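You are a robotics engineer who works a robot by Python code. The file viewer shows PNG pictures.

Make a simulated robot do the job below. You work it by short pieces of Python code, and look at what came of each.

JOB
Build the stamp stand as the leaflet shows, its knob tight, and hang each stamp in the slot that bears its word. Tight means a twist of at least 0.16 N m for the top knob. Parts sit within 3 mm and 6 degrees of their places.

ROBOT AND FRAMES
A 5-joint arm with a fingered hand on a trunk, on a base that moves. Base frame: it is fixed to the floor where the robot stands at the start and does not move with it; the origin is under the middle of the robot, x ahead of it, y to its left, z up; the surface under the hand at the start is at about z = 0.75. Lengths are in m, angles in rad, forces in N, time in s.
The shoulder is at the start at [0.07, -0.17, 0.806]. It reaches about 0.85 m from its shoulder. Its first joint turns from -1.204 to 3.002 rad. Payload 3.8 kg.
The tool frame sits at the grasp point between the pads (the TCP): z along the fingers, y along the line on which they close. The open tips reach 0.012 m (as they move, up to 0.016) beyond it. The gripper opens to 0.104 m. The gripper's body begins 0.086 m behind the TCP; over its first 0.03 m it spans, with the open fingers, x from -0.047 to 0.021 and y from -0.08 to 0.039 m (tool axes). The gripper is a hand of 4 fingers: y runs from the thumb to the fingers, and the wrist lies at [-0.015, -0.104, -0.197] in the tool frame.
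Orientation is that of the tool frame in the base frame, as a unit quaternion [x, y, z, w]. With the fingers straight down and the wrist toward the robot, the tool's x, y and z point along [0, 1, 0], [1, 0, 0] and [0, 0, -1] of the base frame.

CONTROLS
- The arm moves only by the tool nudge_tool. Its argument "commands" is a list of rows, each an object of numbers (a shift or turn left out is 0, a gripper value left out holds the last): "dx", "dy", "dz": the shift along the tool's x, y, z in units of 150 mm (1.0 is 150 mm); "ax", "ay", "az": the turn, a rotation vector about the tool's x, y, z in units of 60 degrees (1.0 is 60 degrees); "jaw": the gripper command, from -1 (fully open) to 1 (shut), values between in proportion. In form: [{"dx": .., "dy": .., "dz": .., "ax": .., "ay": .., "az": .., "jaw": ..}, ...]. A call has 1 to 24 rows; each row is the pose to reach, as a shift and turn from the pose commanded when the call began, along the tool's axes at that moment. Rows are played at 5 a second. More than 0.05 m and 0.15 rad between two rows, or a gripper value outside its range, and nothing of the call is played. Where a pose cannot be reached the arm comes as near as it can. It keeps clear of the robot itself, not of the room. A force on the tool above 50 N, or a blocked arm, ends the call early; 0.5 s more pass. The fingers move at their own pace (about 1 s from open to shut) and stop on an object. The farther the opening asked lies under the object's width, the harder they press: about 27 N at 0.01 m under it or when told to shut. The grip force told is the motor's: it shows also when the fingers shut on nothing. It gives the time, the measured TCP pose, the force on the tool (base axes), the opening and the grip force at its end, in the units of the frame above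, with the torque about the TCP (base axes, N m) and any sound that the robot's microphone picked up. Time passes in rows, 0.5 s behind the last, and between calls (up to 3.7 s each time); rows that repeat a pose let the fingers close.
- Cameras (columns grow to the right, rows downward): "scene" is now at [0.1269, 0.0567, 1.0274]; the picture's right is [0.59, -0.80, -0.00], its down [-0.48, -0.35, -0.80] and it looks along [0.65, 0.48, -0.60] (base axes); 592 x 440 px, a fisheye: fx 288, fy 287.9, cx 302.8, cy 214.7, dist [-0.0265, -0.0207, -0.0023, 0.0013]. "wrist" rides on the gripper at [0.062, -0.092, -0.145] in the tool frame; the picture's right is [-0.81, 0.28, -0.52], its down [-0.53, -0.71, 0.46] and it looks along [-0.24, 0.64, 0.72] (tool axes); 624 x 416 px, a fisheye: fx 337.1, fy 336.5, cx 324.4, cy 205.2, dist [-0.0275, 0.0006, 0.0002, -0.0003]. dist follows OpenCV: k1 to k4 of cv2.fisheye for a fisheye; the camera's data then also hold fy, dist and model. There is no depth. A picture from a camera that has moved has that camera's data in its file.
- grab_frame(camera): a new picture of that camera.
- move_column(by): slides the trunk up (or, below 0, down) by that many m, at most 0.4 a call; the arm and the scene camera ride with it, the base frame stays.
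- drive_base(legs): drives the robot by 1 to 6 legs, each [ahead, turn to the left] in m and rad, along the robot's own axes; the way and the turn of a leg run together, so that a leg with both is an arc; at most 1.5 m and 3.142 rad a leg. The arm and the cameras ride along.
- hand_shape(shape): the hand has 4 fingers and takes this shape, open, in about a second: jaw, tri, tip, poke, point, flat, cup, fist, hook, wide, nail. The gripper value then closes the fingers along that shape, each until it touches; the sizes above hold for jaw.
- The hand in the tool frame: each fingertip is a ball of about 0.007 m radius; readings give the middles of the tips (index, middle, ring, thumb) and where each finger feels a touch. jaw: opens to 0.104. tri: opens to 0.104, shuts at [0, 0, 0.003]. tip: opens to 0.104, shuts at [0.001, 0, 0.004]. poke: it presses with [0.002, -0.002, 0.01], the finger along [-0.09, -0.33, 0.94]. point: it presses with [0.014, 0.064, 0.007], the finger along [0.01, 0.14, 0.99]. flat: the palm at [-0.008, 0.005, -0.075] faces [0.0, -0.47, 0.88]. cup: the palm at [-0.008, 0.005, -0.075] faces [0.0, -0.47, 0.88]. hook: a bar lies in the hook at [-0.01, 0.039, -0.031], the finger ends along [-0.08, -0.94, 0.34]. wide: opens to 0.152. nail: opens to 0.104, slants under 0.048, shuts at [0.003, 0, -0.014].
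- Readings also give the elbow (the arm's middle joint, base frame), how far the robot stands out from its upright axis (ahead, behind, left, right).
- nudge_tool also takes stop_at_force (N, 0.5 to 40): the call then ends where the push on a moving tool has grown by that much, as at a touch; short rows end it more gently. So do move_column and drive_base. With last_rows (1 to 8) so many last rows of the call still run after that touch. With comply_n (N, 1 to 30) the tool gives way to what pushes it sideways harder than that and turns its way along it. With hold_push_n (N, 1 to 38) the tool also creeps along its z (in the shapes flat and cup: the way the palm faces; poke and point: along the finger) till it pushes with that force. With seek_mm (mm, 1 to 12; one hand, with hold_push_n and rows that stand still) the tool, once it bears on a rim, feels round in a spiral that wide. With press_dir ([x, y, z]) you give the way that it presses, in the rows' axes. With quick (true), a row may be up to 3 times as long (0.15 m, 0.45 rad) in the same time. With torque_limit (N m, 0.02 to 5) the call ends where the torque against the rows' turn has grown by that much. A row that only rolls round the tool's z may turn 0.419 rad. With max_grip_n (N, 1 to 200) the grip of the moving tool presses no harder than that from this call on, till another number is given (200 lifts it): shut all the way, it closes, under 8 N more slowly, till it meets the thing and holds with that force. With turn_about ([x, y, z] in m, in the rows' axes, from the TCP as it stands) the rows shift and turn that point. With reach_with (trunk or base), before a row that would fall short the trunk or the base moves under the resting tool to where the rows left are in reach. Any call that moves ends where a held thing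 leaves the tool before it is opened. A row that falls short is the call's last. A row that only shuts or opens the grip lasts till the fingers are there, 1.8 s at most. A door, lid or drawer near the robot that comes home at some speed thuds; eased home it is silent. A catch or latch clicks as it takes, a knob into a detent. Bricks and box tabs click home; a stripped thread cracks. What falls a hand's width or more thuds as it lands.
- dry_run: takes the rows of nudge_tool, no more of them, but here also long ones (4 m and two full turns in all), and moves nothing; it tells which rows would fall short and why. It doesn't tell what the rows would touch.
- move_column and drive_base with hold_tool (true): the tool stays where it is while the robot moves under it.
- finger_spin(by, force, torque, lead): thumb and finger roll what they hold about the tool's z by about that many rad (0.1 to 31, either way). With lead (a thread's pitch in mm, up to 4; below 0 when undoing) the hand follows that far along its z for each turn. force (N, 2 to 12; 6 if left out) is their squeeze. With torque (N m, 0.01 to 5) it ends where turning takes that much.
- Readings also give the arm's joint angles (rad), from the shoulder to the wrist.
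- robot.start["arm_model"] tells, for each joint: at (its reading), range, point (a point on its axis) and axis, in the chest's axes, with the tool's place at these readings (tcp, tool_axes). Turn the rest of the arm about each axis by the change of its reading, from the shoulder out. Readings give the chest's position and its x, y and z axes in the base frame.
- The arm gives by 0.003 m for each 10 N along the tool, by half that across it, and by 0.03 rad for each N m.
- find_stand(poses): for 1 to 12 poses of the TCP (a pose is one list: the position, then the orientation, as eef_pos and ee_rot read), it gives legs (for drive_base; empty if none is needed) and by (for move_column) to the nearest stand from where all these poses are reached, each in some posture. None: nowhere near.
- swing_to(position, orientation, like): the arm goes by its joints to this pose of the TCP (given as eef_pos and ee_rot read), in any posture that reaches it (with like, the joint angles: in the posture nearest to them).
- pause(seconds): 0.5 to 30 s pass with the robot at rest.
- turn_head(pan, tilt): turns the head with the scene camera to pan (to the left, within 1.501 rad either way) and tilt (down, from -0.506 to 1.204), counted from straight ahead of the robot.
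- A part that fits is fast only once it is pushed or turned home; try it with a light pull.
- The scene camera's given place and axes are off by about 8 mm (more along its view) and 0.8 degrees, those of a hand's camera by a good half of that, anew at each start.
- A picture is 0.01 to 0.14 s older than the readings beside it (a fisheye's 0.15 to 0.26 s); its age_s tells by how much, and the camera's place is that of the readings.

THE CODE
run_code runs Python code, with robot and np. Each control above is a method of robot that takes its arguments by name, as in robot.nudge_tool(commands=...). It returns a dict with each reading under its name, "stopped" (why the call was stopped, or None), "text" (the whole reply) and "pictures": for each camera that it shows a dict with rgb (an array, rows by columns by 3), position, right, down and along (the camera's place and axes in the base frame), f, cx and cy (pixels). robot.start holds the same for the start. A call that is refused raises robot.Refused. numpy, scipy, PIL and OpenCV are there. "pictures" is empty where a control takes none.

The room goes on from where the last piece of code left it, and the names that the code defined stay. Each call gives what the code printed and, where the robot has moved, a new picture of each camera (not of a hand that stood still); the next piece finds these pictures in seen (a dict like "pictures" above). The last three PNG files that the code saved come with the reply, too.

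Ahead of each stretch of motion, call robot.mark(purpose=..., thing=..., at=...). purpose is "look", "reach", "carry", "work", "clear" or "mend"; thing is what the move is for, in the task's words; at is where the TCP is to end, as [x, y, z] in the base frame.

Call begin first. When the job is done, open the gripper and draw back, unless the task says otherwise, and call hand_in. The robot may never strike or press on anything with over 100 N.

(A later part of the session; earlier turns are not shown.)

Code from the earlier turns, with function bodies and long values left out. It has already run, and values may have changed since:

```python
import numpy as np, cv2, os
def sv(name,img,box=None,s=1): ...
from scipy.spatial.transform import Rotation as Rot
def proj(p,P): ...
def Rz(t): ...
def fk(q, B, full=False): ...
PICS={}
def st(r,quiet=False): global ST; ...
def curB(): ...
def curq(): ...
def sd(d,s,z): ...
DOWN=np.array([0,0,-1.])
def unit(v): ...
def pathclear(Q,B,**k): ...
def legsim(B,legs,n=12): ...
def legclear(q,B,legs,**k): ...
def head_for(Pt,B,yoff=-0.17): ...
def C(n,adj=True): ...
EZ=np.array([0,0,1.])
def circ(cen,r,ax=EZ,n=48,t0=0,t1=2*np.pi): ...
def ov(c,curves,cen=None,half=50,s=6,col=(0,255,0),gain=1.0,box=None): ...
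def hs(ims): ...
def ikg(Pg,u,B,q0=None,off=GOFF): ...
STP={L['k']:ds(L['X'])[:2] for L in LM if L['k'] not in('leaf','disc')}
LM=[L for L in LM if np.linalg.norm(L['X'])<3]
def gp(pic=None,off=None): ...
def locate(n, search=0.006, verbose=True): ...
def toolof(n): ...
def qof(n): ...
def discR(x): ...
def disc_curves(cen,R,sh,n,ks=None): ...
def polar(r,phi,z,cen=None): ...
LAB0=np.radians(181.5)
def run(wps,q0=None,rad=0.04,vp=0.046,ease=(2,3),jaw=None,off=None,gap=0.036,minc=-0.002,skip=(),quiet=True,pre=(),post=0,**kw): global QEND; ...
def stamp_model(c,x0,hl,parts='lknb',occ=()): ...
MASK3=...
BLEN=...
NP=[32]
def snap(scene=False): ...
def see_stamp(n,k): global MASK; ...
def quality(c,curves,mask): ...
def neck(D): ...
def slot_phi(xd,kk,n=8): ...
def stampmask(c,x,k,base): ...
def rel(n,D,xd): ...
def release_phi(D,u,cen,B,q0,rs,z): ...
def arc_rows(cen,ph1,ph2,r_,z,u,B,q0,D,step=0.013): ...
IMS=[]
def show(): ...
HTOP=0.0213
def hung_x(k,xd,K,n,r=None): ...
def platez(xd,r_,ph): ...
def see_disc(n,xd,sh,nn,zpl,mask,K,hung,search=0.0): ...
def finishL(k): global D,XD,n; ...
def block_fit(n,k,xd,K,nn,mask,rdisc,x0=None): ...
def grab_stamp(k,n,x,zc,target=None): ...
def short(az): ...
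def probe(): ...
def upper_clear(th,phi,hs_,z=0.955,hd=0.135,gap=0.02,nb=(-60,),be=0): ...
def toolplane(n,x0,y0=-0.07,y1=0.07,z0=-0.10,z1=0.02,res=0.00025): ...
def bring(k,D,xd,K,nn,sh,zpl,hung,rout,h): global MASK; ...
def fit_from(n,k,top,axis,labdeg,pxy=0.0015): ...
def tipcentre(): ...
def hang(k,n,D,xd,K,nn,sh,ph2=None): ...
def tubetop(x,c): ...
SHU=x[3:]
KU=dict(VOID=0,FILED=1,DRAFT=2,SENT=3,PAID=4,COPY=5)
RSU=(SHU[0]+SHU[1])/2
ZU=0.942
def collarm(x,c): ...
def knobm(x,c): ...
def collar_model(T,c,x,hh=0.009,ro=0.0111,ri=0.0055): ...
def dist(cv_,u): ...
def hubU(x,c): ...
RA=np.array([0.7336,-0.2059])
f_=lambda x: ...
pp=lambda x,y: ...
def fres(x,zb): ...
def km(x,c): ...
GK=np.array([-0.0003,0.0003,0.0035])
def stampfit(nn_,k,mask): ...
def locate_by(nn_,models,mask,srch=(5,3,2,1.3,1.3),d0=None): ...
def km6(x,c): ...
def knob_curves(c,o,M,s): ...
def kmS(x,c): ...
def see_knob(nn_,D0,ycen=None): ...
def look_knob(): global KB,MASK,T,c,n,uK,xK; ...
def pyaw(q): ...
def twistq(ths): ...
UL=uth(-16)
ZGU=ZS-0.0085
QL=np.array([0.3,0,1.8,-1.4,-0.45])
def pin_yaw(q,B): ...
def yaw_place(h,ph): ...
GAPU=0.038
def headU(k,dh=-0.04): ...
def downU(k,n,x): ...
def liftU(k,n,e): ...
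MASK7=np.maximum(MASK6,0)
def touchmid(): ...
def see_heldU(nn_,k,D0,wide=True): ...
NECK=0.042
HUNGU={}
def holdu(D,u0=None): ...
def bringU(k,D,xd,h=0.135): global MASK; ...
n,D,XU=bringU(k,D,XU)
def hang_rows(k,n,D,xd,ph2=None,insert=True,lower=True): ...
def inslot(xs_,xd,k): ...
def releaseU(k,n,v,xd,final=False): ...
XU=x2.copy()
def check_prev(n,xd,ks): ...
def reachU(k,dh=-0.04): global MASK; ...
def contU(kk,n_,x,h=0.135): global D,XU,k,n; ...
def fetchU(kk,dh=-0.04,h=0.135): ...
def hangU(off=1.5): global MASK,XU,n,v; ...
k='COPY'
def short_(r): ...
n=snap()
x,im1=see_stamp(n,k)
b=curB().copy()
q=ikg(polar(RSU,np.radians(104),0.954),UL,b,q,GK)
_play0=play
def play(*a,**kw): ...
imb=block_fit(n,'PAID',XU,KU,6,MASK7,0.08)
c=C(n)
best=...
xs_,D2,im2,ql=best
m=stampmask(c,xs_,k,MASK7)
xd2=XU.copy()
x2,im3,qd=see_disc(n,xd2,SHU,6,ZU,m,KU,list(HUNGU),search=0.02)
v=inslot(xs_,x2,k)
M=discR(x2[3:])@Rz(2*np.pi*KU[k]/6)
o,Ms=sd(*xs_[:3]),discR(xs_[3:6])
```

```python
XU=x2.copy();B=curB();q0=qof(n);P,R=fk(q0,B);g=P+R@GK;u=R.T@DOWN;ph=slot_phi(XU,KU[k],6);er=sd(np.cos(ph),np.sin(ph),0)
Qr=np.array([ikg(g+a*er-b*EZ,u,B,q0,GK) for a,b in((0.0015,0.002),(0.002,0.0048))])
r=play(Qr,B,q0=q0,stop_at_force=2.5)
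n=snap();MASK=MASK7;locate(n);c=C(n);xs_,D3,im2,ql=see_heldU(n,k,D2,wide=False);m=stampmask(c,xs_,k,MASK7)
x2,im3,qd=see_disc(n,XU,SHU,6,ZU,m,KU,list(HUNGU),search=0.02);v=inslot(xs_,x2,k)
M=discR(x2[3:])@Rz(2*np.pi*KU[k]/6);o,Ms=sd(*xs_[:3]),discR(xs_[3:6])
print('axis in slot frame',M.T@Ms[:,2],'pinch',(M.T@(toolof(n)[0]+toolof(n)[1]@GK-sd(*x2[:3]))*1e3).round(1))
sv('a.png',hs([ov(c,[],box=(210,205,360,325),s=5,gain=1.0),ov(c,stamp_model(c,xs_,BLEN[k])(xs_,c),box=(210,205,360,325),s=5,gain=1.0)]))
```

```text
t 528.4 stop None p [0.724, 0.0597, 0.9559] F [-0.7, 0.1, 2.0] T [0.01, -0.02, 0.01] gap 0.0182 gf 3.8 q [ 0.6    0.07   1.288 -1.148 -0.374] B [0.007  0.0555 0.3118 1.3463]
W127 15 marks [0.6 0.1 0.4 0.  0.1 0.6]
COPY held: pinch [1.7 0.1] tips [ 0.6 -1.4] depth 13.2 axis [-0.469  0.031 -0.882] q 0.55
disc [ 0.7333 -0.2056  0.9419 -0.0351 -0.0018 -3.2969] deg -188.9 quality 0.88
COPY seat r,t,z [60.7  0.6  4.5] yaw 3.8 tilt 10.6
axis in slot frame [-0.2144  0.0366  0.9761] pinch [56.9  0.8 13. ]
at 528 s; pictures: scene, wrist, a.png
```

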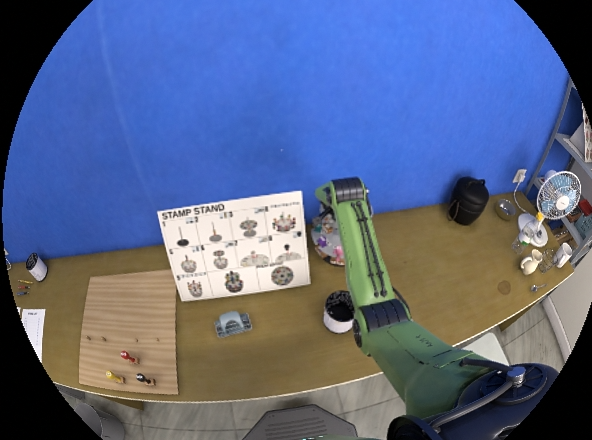

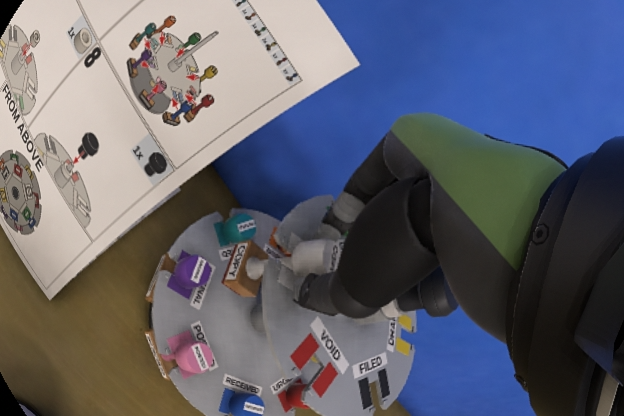

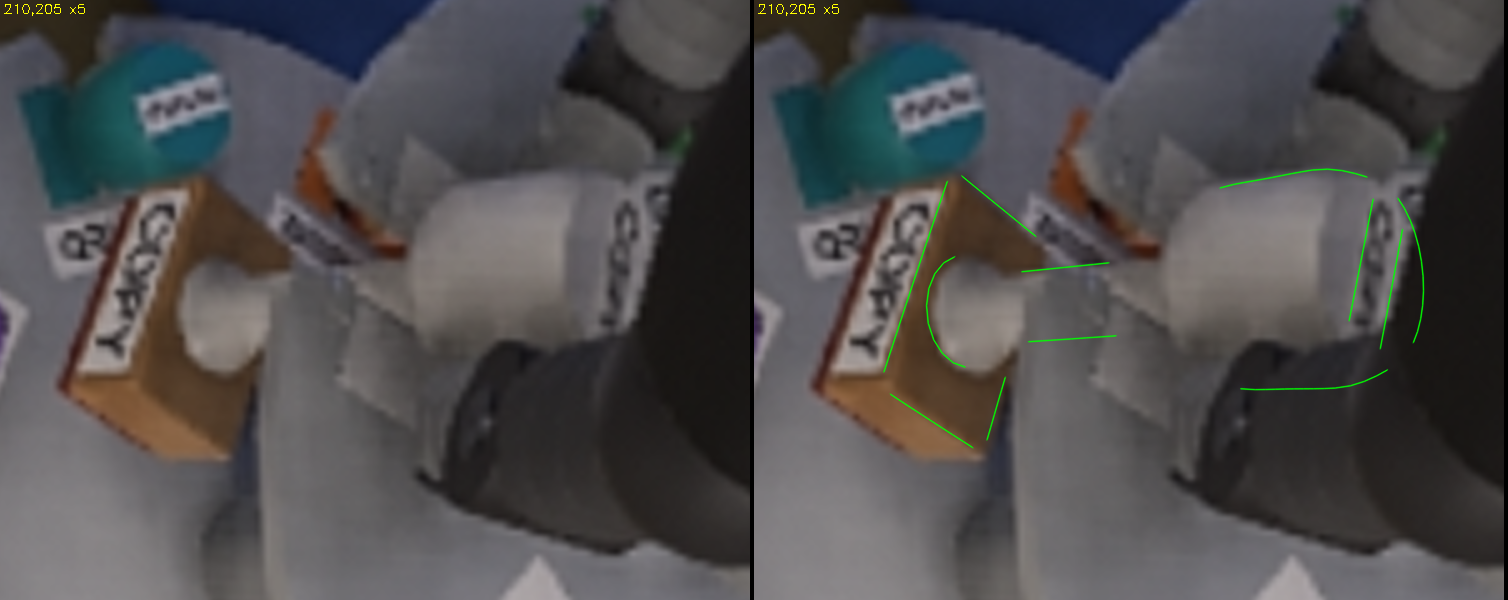

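```python
XU=x2.copy()
releaseU(k,n,np.array([RSU,0,0.0012]),XU);print('next slot',np.degrees(slot_phi(XU,(KU[k]+1)%6,6)).round(1))
n=snap(True);MASK=MASK3;locate(n);c=C(n);x0=hung_x('COPY',XU,KU,6)
sv('a.png',hs([ov(c,[],cen=sd(x0[0],x0[1],0.92),half=50,s=7,gain=1.2),ov(c,stamp_model(c,x0,BLEN[k])(x0,c),cen=sd(x0[0],x0[1],0.92),half=50,s=7,gain=1.2)]))
B=curB();b=legsim(B,[[0.04,1.12]])[-1];print(b)
for h in(0.2,0.28,0.35):
    bp=np.array(b,float).copy();bp[2]=h;q=ikg(polar(RSU,np.radians(100),0.955),UL,bp,np.array([0.8,0,1.3,-1.4,-0.45]),GK);q2=ikg(polar(RSU+0.002,np.radians(171),0.972),UL,bp,q,GK);print(h,np.degrees(pin_yaw(q,bp)).round(1),q.round(2),pathclear([q2],bp,gap=0.021,skip=('discU',)))
    if h==0.28:yp=pin_yaw(q,bp)
for kk in('VOID','FILED','DRAFT'):
    P_=sd(*STP[kk],ZGU);h0=head_for(P_,np.array(b))[0];oo=[]
    for dh in(-0.2,-0.1,0):
        bb=np.array(b,float).copy();bb[2]=h0+dh;q=ikg(P_,UL,bb,QL,GK);oo.append((dh,round(float(np.degrees(LAB0+yp-pin_yaw(q,bb))),1),q[:3].round(2)))
    print(' ',kk,round(h0,2),oo)
```

```text
released 0.0377 None 531.4
next slot 171.1
W128 29 marks [-0.8  0.7  0.1  0.   0.2 -2. ]
[0.0321 0.0844 1.4318 1.3462]
0.2 17.0 [ 0.63 -0.02  1.26 -1.2  -0.47] {'rod': 0.025, 'knob': 0.01}
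0.28 13.7 [ 0.59  0.06  1.34 -1.23 -0.36] {'rod': 0.024, 'knob': 0.01}
0.35 10.6 [ 0.55  0.14  1.4  -1.26 -0.25] {'rod': 0.022, 'knob': 0.008}
  VOID 1.52 [(-0.2, 100.1, array([ 0.14, -0.21,  1.53])), (-0.1, 102.3, array([ 0.1 , -0.11,  1.6 ])), (0, 104.3, array([ 0.06, -0.  ,  1.66]))]
  FILED 1.62 [(-0.2, 96.7, array([-0.13, -0.22,  1.84])), (-0.1, 97.8, array([-0.17, -0.12,  1.89])), (0, 98.5, array([-0.21, -0.01,  1.93]))]
  DRAFT 1.68 [(-0.2, 91.1, array([ 0.16, -0.2 ,  1.51])), (-0.1, 93.3, array([ 0.12, -0.11,  1.58])), (0, 95.3, array([ 0.08, -0.  ,  1.64]))]
at 531 s; pictures: scene, wrist, a.png
```

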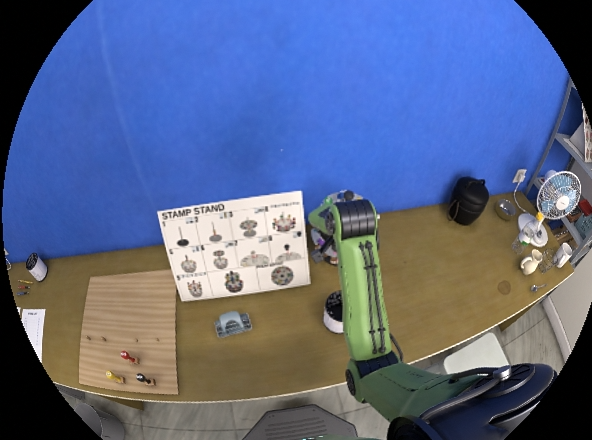

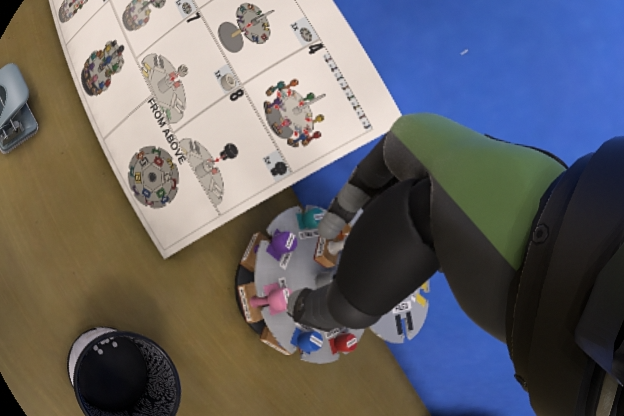

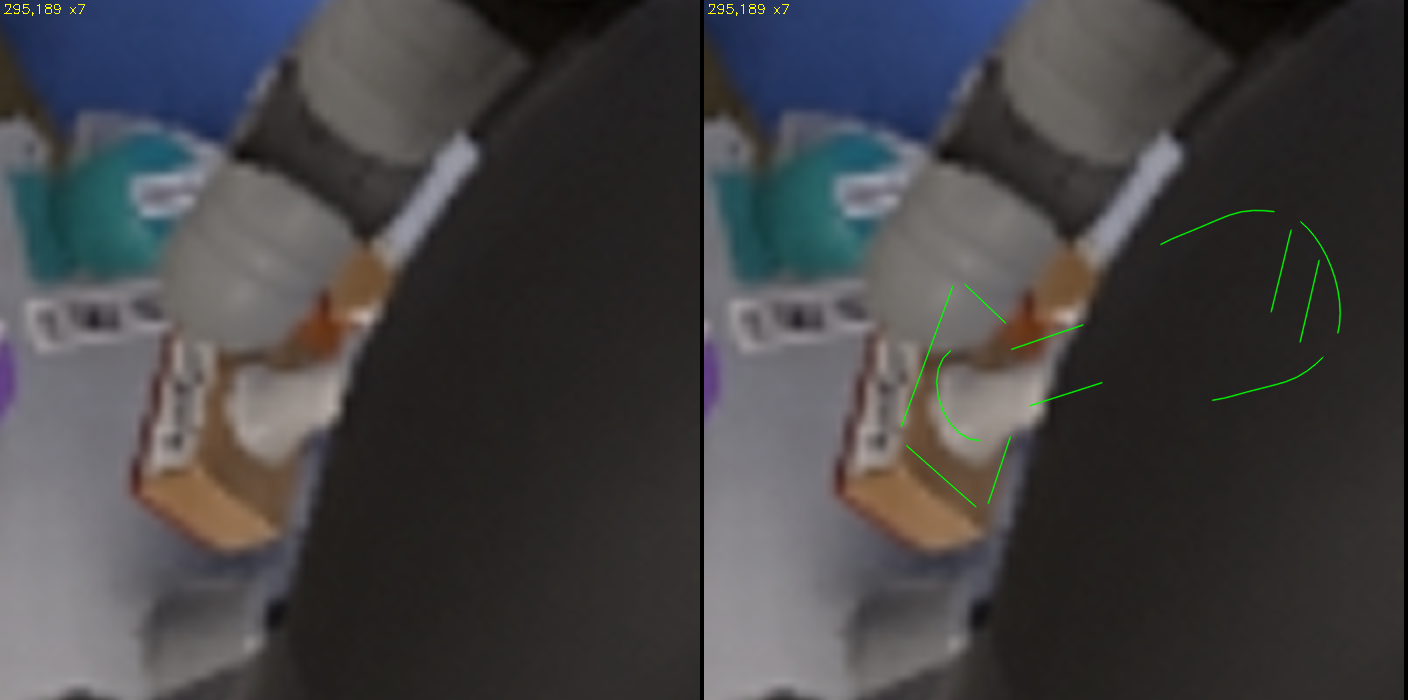

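```python
def hang_rows(k,n,D,xd,ph2=None,insert=True,lower=True):
    B=curB();q0=qof(n);u0=fk(q0,B)[1].T@DOWN;u=unit(0.25*u0-0.75*D[1][:,2]);ph1=slot_phi(xd,KU[k],6);rs=RSU;z=platez(xd,rs,ph1)+0.0005;cen=xd[:2]
    r0=rel(n,D,xd)[0];rr=[r0-0.002]+[r for r in rs+np.array([0.029,0.022,0.015,0.009,0.0055]) if r<r0-0.004]
    Qr=[ikg(polar(r_,ph1,z,cen),u,B,q0,neck(D)) for r_ in rr]
    Qr+=arc_rows(cen,ph1,ph2,rs+0.0045,z,u,B,q0,D,step=0.011)
    depth=(GK-D[0])@-D[1][:,2];low=min(NECK-HTOP-0.0015,0.0005+NECK-depth-0.0115)
    Qr+=[ikg(polar(rs+dr,ph2,z-dd,cen),u,B,q0,neck(D)) for dr,dd in((0.0035,low*0.3),(0.0025,low*0.7),(0.002,low))]
    Qr=np.array(Qr);cl=pathclear(Qr,B,gap=0.021,skip=('discL','discU'));print('rows',len(Qr),'%.0f -> %.0f'%tuple(np.degrees([ph1,ph2])),'low',round(low,4),cl)
    assert min(list(cl.values())+[1])>0.005,cl
    xd=xd.copy();t=ph2-ph1;xd[5]+=t;xd[3:5]=Rz(t)[:2,:2]@xd[3:5];return Qr,q0,xd
k='VOID';G=sd(*STP[k],ZGU);robot.mark(purpose='reach',thing='stamp '+k,at=[float(v) for v in G])
legs=[[0.04,1.10]];cl=legclear(curq(),curB(),legs,gap=0.04,skip=('discL',));print(cl);assert min(list(cl.values())+[1])>0.015
r=st(robot.drive_base(legs=legs));assert not r['stopped']
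g=gp(off=GK);mid=G+0.085*EZ+0.2*np.r_[(g-G)[:2],0]
r=run([(mid,UL),(G+0.032*EZ,UL)],rad=0.05,off=GK,gap=GAPU,ease=(2,4));assert not r['stopped']
n=snap();x,im1=see_stamp(n,k);IMS[:]=[im1];c=C(n);ql=quality(c,stamp_model(c,x,BLEN[k])(x,c),MASK3)
assert ql>0.45 and np.abs(x[:2]-STP[k]).max()<0.005
contU(k,n,x,0.27)
```

```text
{}
t 534.4 stop None p [0.2949, 0.6041, 1.0013] F [-0.6, 0.1, 0.1] T [0.03, 0.01, 0.02] gap 0.0377 gf 0.0 q [ 0.339 -0.003  1.932 -1.58  -0.457] B [0.0322 0.0838 1.3999 1.3459]
VOID on tray [0.3871 0.5023 3.1538] moved [0.1 0.6] quality 0.76
VOID on tray [0.387  0.5018 3.1621] moved [-0.1  0.1] quality 0.69
pinch point off [-0.2  0.3  1.3] -> [ 0.1 -0.2  0.6] axis [-0.277  0.004 -0.961]
grip 0.0209 6.9 [[-0.0002, 0.0095, 0.0043], None, None, [0.0007, -0.0143, 0.0027]] 538.5
lift 0.0212 6.6 None [[-0.0002, 0.0113, 0.0041], None, None, [0.0026, -0.013, 0.0017]]
VOID held: pinch [-0.1 -0.6] tips [ 1.  -1.4] depth 11.4 axis [-0.283 -0.015 -0.959] q 0.82
VOID held: pinch [-0.5 -0. ] tips [ 0.8 -1.4] depth 10.8 axis [-0.287 -0.013 -0.958] q 0.74
disc [ 0.7337 -0.2061  0.9424 -0.0296 -0.0379 -3.3269] deg -190.6 quality 0.28
neck r 0.0967 phi 170.4 dz -0.0022 slot 169.4 None
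Traceback (most recent call last):
  File "code158", line 18, in <module>
    contU(k,n,x,0.27)
    ~~~~~^^^^^^^^^^^^
  File "code145", line 15, in contU
    n,D,XU=bringU(k,D,XU,h)
           ~~~~~~^^^^^^^^^^
  File "code140", line 16, in bringU
    assert qd>0.55 and abs(wrap(x2[5]-xd[5]))<0.08
           ^^^^^^^^^^^^^^^^^^^^^^^^^^^^^^^^^^^^^^^
AssertionError
at 546 s; pictures: scene, wrist, a.png
```

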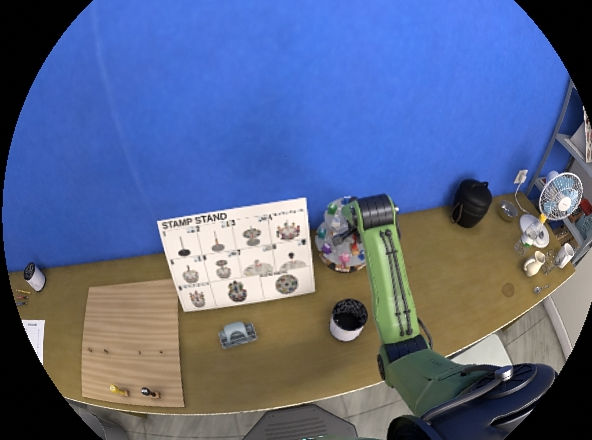

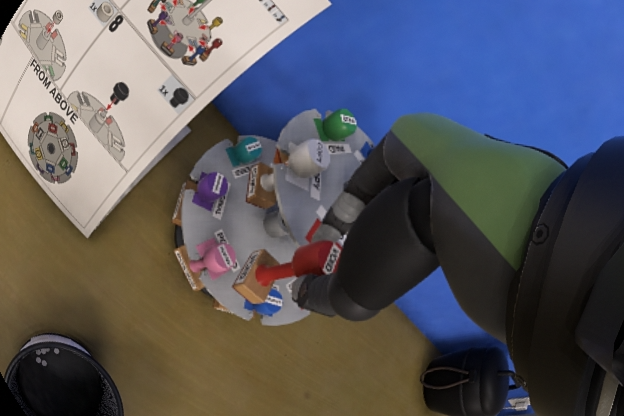

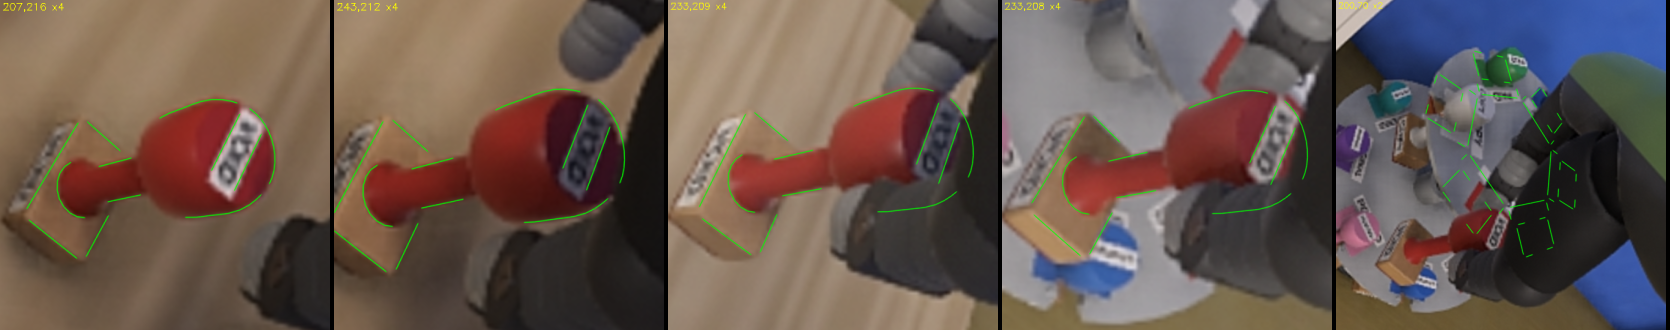

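```python
n='W%d'%(NP[0]-1);MASK=MASK7;print(ST['text'])
locate(n,search=0.025);c=C(n);c0=C(n,False)
LP=[L['X'][None] for L in LM if L['k']=='leaf' and len(L['obs'])>=3]
cv_=disc_curves(sd(*XU[:3]),discR(XU[3:]),SHU,6)+[circ(sd(*RA,0.942),0.08),circ(sd(*RA,0.835),0.103)]+LP
sv('a.png',ov(c0,cv_,box=(0,0,450,400),s=3,gain=1.1));sv('b.png',ov(c,cv_,box=(0,0,450,400),s=3,gain=1.1))
print(PICS[n]['position'],PICS[n].get('age_s'))
```

```text
clock: 545.6
eef_pos: [0.666, 0.0023, 0.9735]
ee_rot: [0.555, 0.82, -0.086, 0.112]
ft_force: [-0.4, 0.6, -0.2]
wrist_torque: [-0.01, 0.02, 0.01]
finger_gap: 0.0212
finger_force: 6.9
shape: tip
fingertips: [[0.0003, 0.015, 0.0045], [-0.0076, -0.0019, -0.0592], [-0.0246, -0.0036, -0.0659], [0.0014, -0.019, 0.0033]]
touch: [[0.0004, 0.0116, 0.0044], -, -, [0.0011, -0.0131, 0.0011]]
joint angles: [0.38, 0.182, 0.0, 1.744, 0.0, -1.464, -0.192]
elbow: [0.3095, -0.0732, 1.0471]
joints allow a turn about the tool's z of: [0.0, 0.0]
trunk travel left (down, up): [-0.798, 0.142]
robot x, y, heading: [0.0349, 0.0822, 0.292]
stands out: [0.626, 0.272, 0.309, 0.309]
chest position: [0.0327, 0.083, 1.3462]
chest axes: [[0.9576, 0.288, -0.0003], [-0.288, 0.9576, 0.0004], [0.0004, -0.0003, 1.0]]
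head pan, tilt: [-0.199, 0.799]
W132 9 marks [-6.8 -0.7 -8.   1.5 -0.5 -3.7]
[0.5458 0.0625 1.0979] 0.237
at 546 s; pictures: a.png, b.png
```

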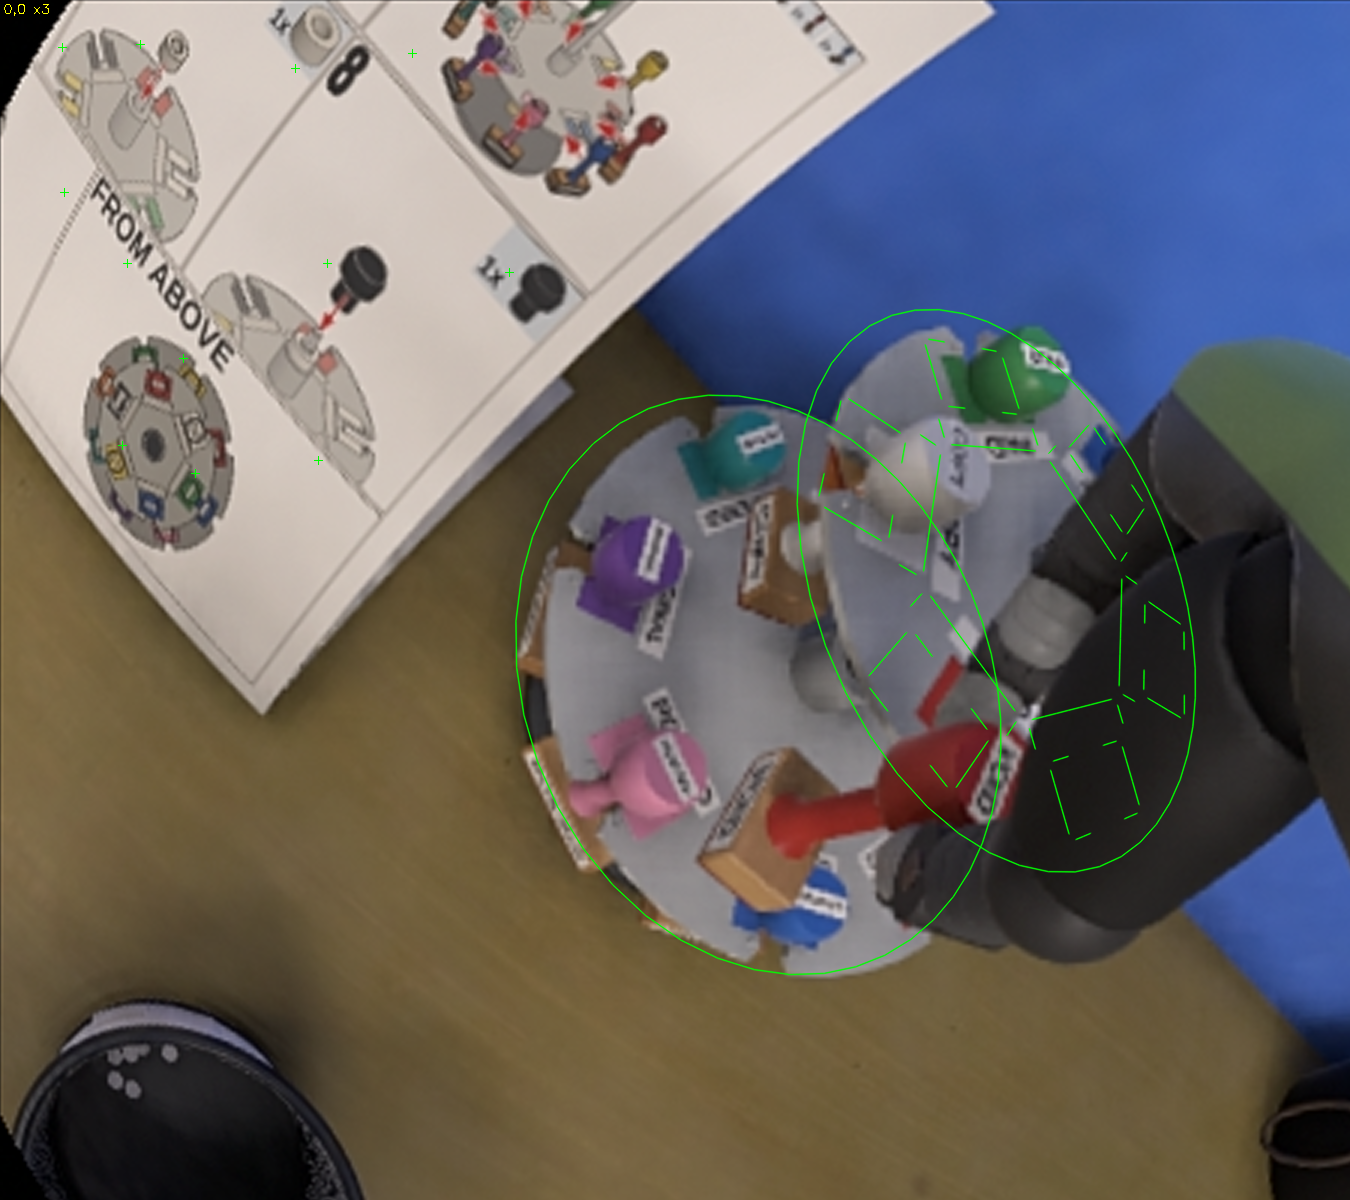

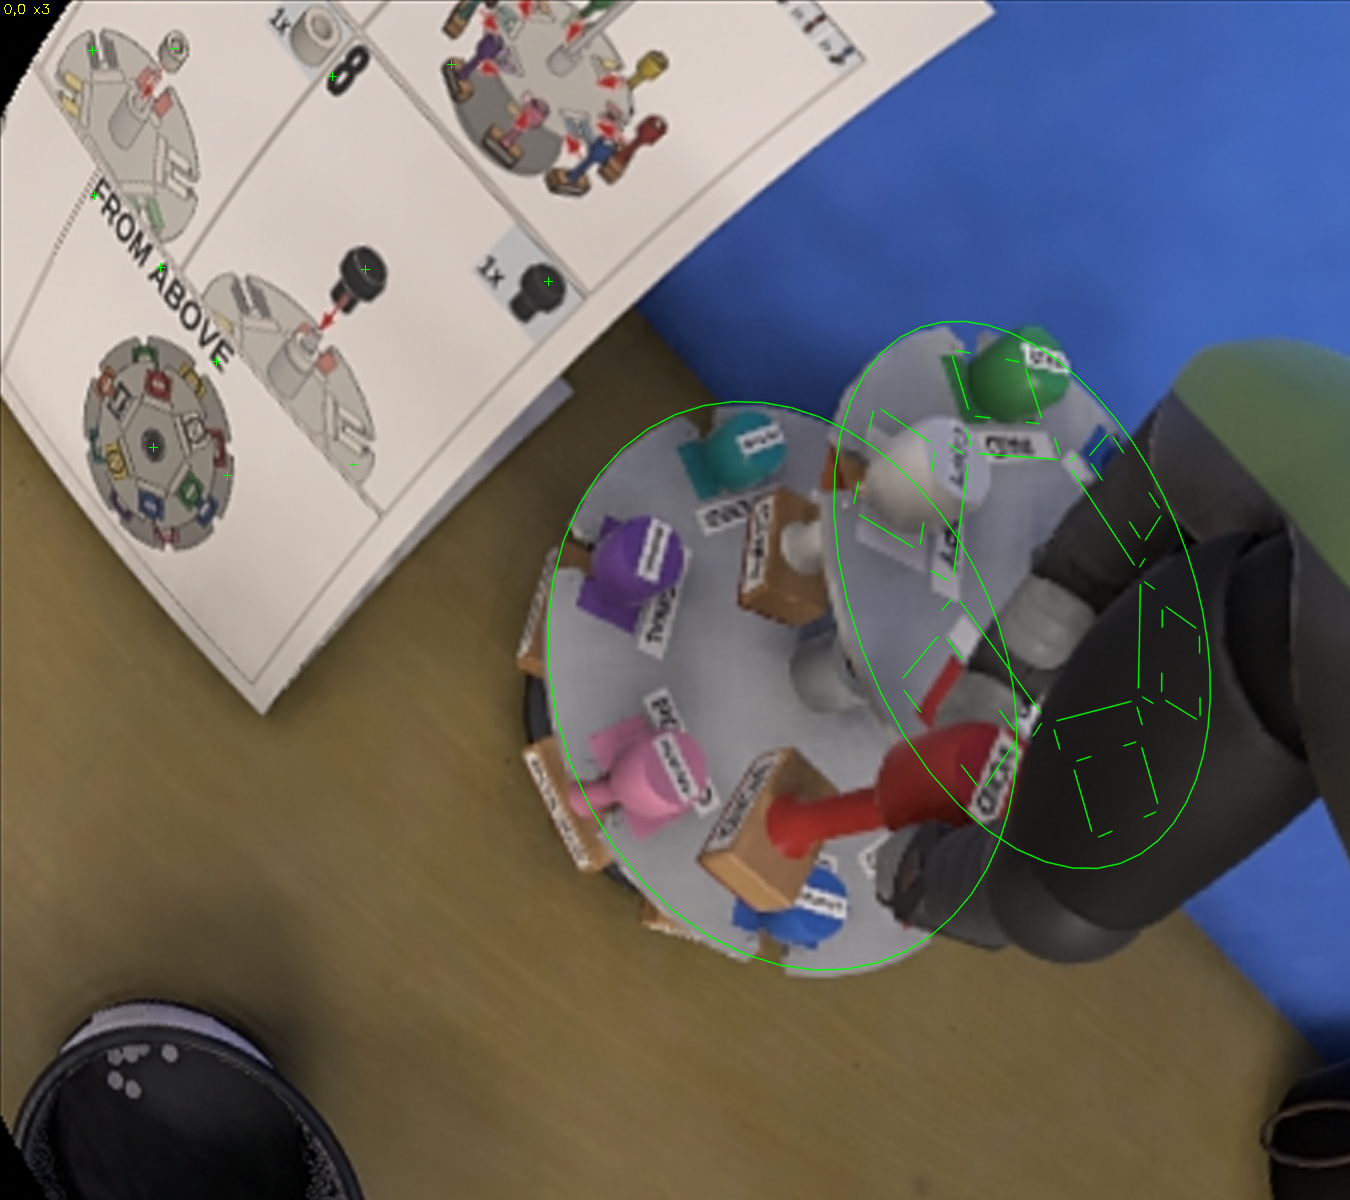

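```python
r=st(robot.pause(seconds=0.5)) if False else None
n=snap();MASK=MASK7;locate(n,search=0.02);c=C(n);print(PICS[n]['position'],PICS[n].get('age_s'),PICS[n]['T'][0])
print(np.abs(PICS[n]['rgb'].astype(float)-PICS['W132']['rgb']).mean())
sv('b.png',ov(c,cv_,box=(100,50,450,350),s=3,gain=1.1))
```

```text
W133 9 marks [-6.8 -0.7 -8.   1.5 -0.5 -3.7]
[0.5458 0.0625 1.0979] 0.237 [0.666  0.0023 0.9735]
0.9970760909763313
at 546 s; pictures: b.png
```

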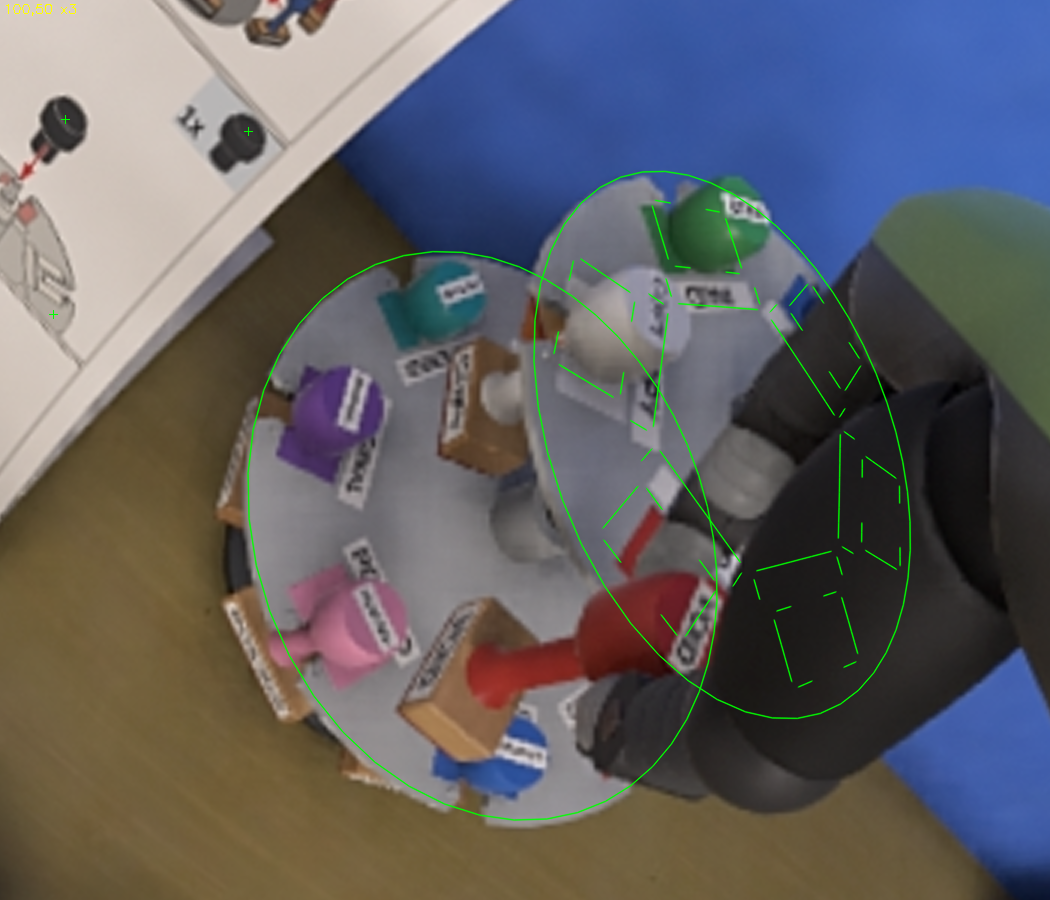

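```python
r=st(robot.pause(seconds=0.5))
n=snap();MASK=MASK7;locate(n,search=0.02);c=C(n);print(PICS[n]['position'],PICS[n].get('age_s'),PICS[n]['T'][0])
print(np.abs(PICS[n]['rgb'].astype(float)-PICS['W132']['rgb']).mean())
sv('b.png',ov(c,cv_,box=(100,50,450,350),s=3,gain=1.1))
```

```text
t 546.1 stop None p [0.6655, 0.002, 0.9736] F [-0.8, 0.1, -0.8] T [0.02, 0.01, 0.02] gap 0.0212 gf 7.0 q [ 0.379  0.182  1.745 -1.464 -0.194] B [0.0325 0.0831 0.2921 1.3462]
W134 9 marks [-1.  -0.3 -0.2  0.2 -0.3 -0.2]
[0.5438 0.0628 1.099 ] 0.247 [0.6655 0.002  0.9736]
10.753866442718607
at 546 s; pictures: scene, wrist, b.png
```

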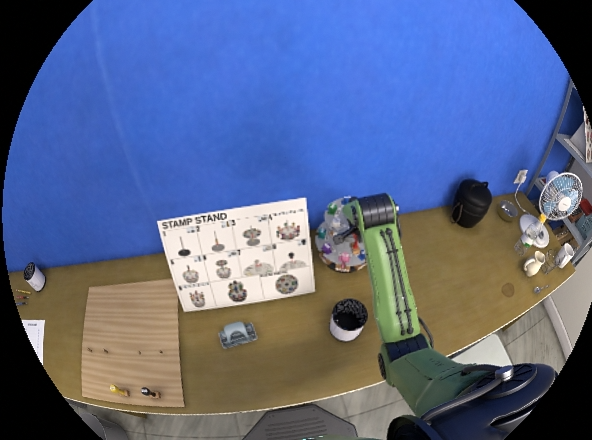

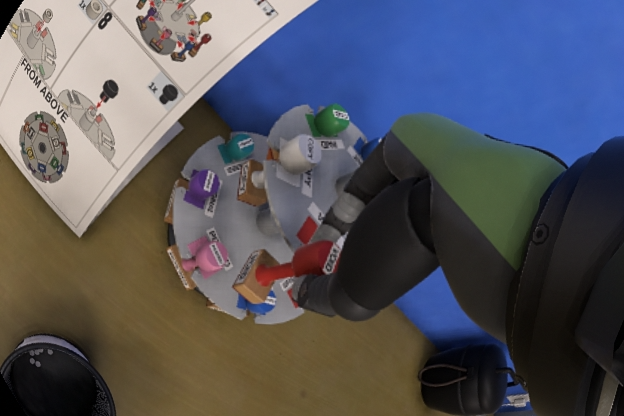

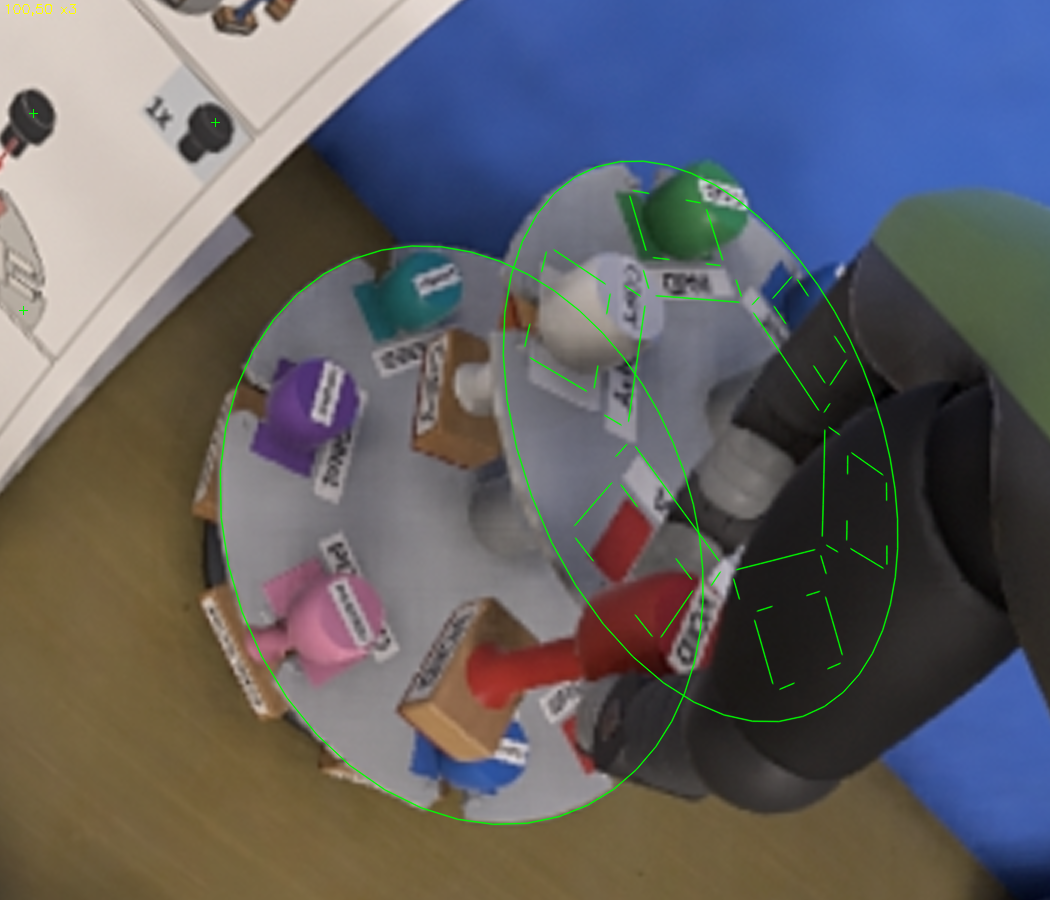

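```python
def rest_snap(scene=False):
    st(robot.pause(seconds=0.5),True);return snap(scene)
def held_mask(n,xs_,k):
    m=stampmask(C(n),xs_,k,MASK7);o,M=sd(*xs_[:3]),discR(xs_[3:6])
    cv2.fillPoly(m,[cv2.convexHull(proj(C(n),np.array([[a*0.011,b*0.017,z_] for a in(1,-1) for b in(1,-1) for z_ in(-0.06,-0.076)])@M.T+o).astype(np.float32)).astype(np.int32)],1);return m
xs_,D2,im2,ql=see_heldU(n,k,D,wide=False)
if ql>0.6:D=D2
xg=XU.copy();xg[5]+=0.1;xg[3:5]=[-0.035,0.0]
x2,im3,qd=see_disc(n,xg,SHU,6,ZU,held_mask(n,xs_,k),KU,list(HUNGU),search=0.1)
r_,ph,dz=rel(n,D,x2);print('neck r %.4f phi %.1f dz %.4f slot %.1f'%(r_,np.degrees(ph),dz,np.degrees(slot_phi(x2,KU[k],6))))
ims=check_prev(n,x2,['COPY','PAID']);sv('a.png',hs(ims));sv('b.png',ov(c,disc_curves(sd(*x2[:3]),discR(x2[3:]),SHU,6),box=(230,90,400,300),s=5))
sv('c.png',block_fit(n,'COPY',x2,KU,6,MASK7,0.08))
```

```text
VOID held: pinch [-0.  -0.3] tips [ 0.8 -1.7] depth 11.6 axis [-0.288 -0.011 -0.958] q 0.67
disc [ 0.7337 -0.2058  0.9419 -0.028   0.0032 -3.1994] deg -183.3 quality 0.93
neck r 0.0982 phi 170.0 dz -0.0013 slot 176.7
COPY hung: r,t,z [59.7 -0.  21.3] yaw 0.0 ncc 0.0
PAID hung: r,t,z [59.2 -0.6 21.3] yaw -7.0 ncc 0.92
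COPY block yaw 0.1 shift [-0.6  0.5] q 0.52
at 546 s; pictures: a.png, b.png, c.png
```

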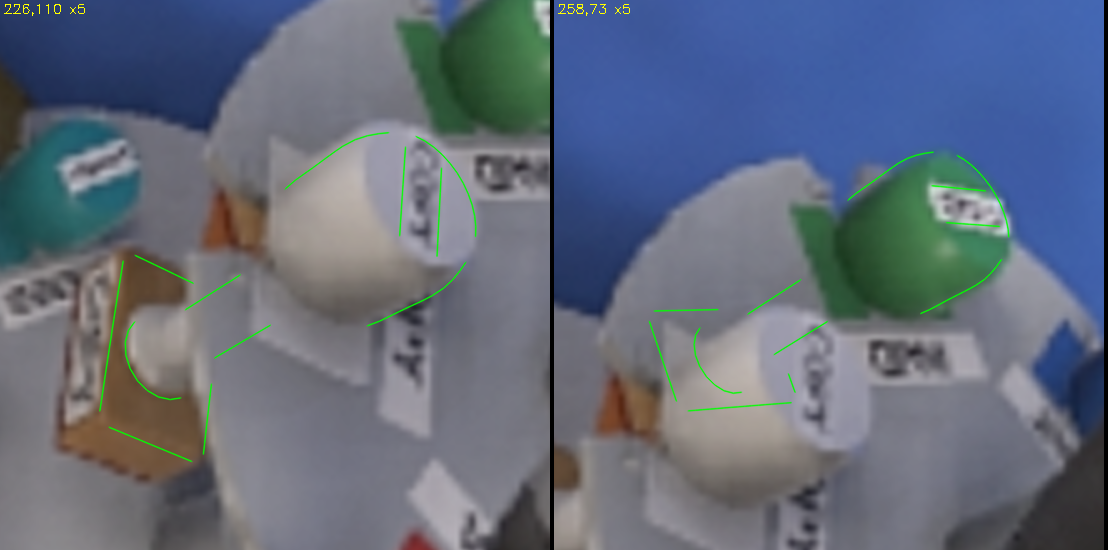

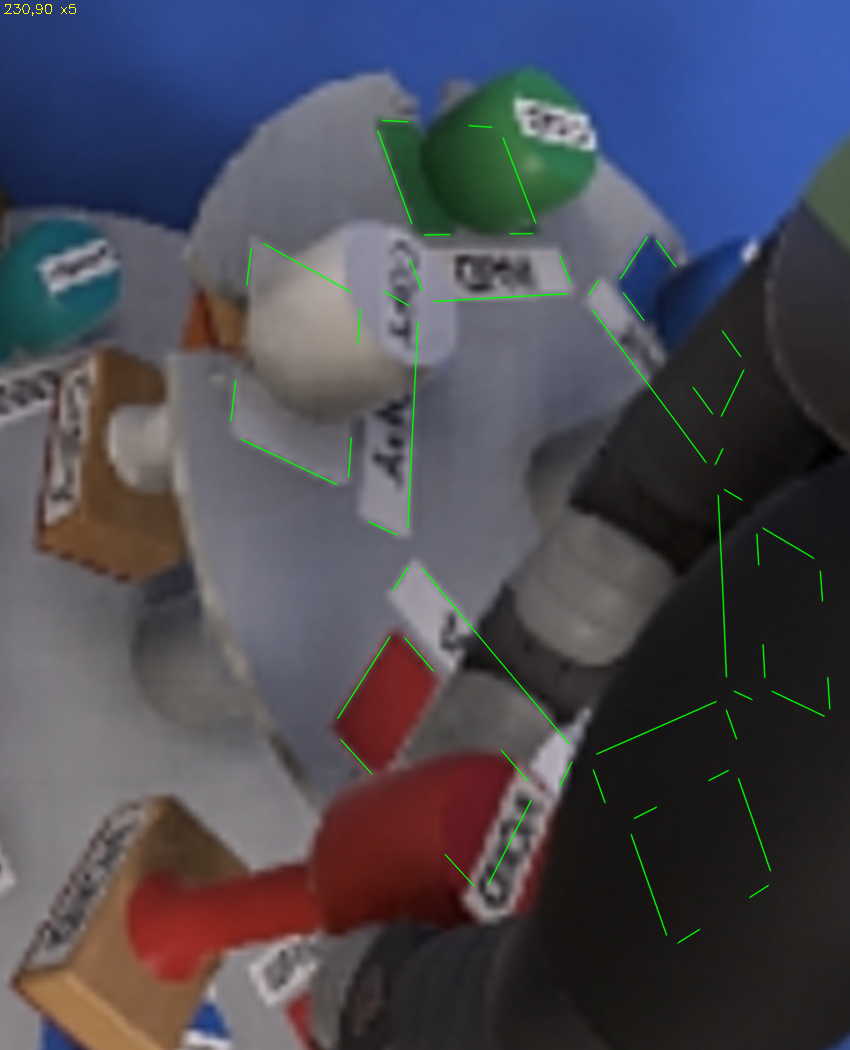

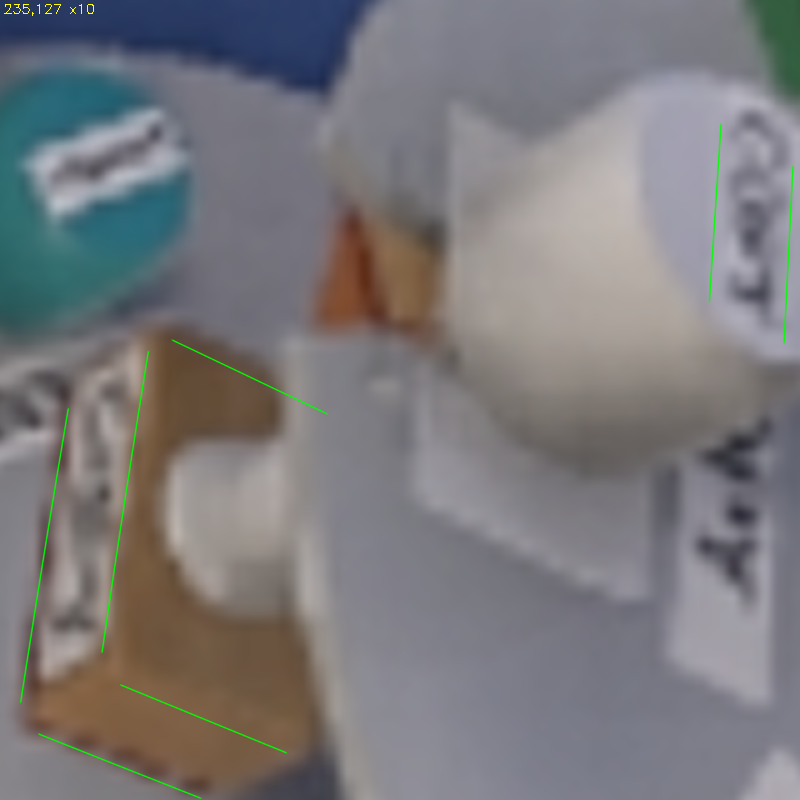

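```python
XU=x2.copy()
def hang_rows(k,n,D,xd,ph2=None):
    B=curB();q0=qof(n);u0=fk(q0,B)[1].T@DOWN;u=unit(0.25*u0-0.75*D[1][:,2]);ph1=slot_phi(xd,KU[k],6);rs=RSU;z=platez(xd,rs,ph1)+0.0005;cen=xd[:2]
    r0,p0,_=rel(n,D,xd);ex=0.004 if ph1>np.radians(160) else 0.0
    W=([(r0-0.001,(p0+ph1)/2)] if abs(p0-ph1)*r0>0.005 else [])+[(r0-0.003,ph1)]+[(r,ph1) for r in rs+np.array([0.029,0.022,0.015,0.009]+([] if ex else [0.0055])) if r<r0-0.005]
    m=int(np.ceil((ph1-ph2)*0.064/0.011))+1;s=(1-np.cos(np.linspace(0,np.pi,m+1)[1:]))/4+np.linspace(0,1,m+1)[1:]*0.5
    W+=[(rs+0.0045+ex*max(0,1-f*(ph1-ph2)/0.5),ph1+(ph2-ph1)*f) for f in s]
    Qr=[ikg(polar(r_,p_,z,cen),u,B,q0,neck(D)) for r_,p_ in W]
    depth=(GK-D[0])@-D[1][:,2];low=min(NECK-HTOP-0.0015,0.0005+NECK-depth-0.0115)
    Qr+=[ikg(polar(rs+dr,ph2,z-dd,cen),u,B,q0,neck(D)) for dr,dd in((0.003,low*0.3),(0.002,low*0.7),(0.0013,low))]
    Qr=np.array(Qr);cl=pathclear(Qr,B,gap=0.021,skip=('discL','discU'));print('rows',len(Qr),'%.0f -> %.0f'%tuple(np.degrees([ph1,ph2])),'low',round(low,4),cl)
    assert min(list(cl.values())+[1])>0.006,cl
    xd=xd.copy();t=ph2-ph1;xd[5]+=t;xd[3:5]=Rz(t)[:2,:2]@xd[3:5];return Qr,q0,xd
def hangU(off=0.5):
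    global n,XU,MASK,v,xs_
    B=curB();q0=qof(n);u=unit(-D[1][:,2]);ph2=release_phi(D,u,XU[:2],B,q0,RSU,ZU)+np.radians(off)
    Qr,q0,xd2=hang_rows(k,n,D,XU,ph2=ph2)
    r=play(Qr,B,q0=q0,quiet=True,stop_at_force=4);print(r['ft_force'],r['finger_gap'],r['clock']);assert not r['stopped']
    n=rest_snap();MASK=MASK7;locate(n,verbose=False);xs_,D2,im2,ql=see_heldU(n,k,D,wide=False);m=stampmask(C(n),xs_,k,MASK7)
    x2,im3,qd=see_disc(n,xd2,SHU,6,ZU,m,KU,list(HUNGU),search=0.1);v=inslot(xs_,x2,k);IMS[:]=[im2,ov(C(n),disc_curves(sd(*x2[:3]),discR(x2[3:]),SHU,6),box=(220,200,470,416),s=2)];sv('a.png',hs(IMS),s=1.5)
    XU=x2
hangU(0.5)
```

```text
rows 18 177 -> 100 low 0.0192 {'leaf': 0.02, 'rod': 0.025, 'knob': 0.011}
[-0.5, -0.1, 0.5] 0.0208 552.3
VOID held: pinch [-0.2 -0.1] tips [ 0.6 -1.5] depth 11.1 axis [-0.313 -0.021 -0.949] q 0.58
disc [ 0.7329 -0.2054  0.9421 -0.0028  0.0213 -4.5613] deg -261.3 quality 0.74
VOID seat r,t,z [60.1  0.7  2.6] yaw 2.5 tilt 1.6
at 553 s; pictures: scene, wrist, a.png
```

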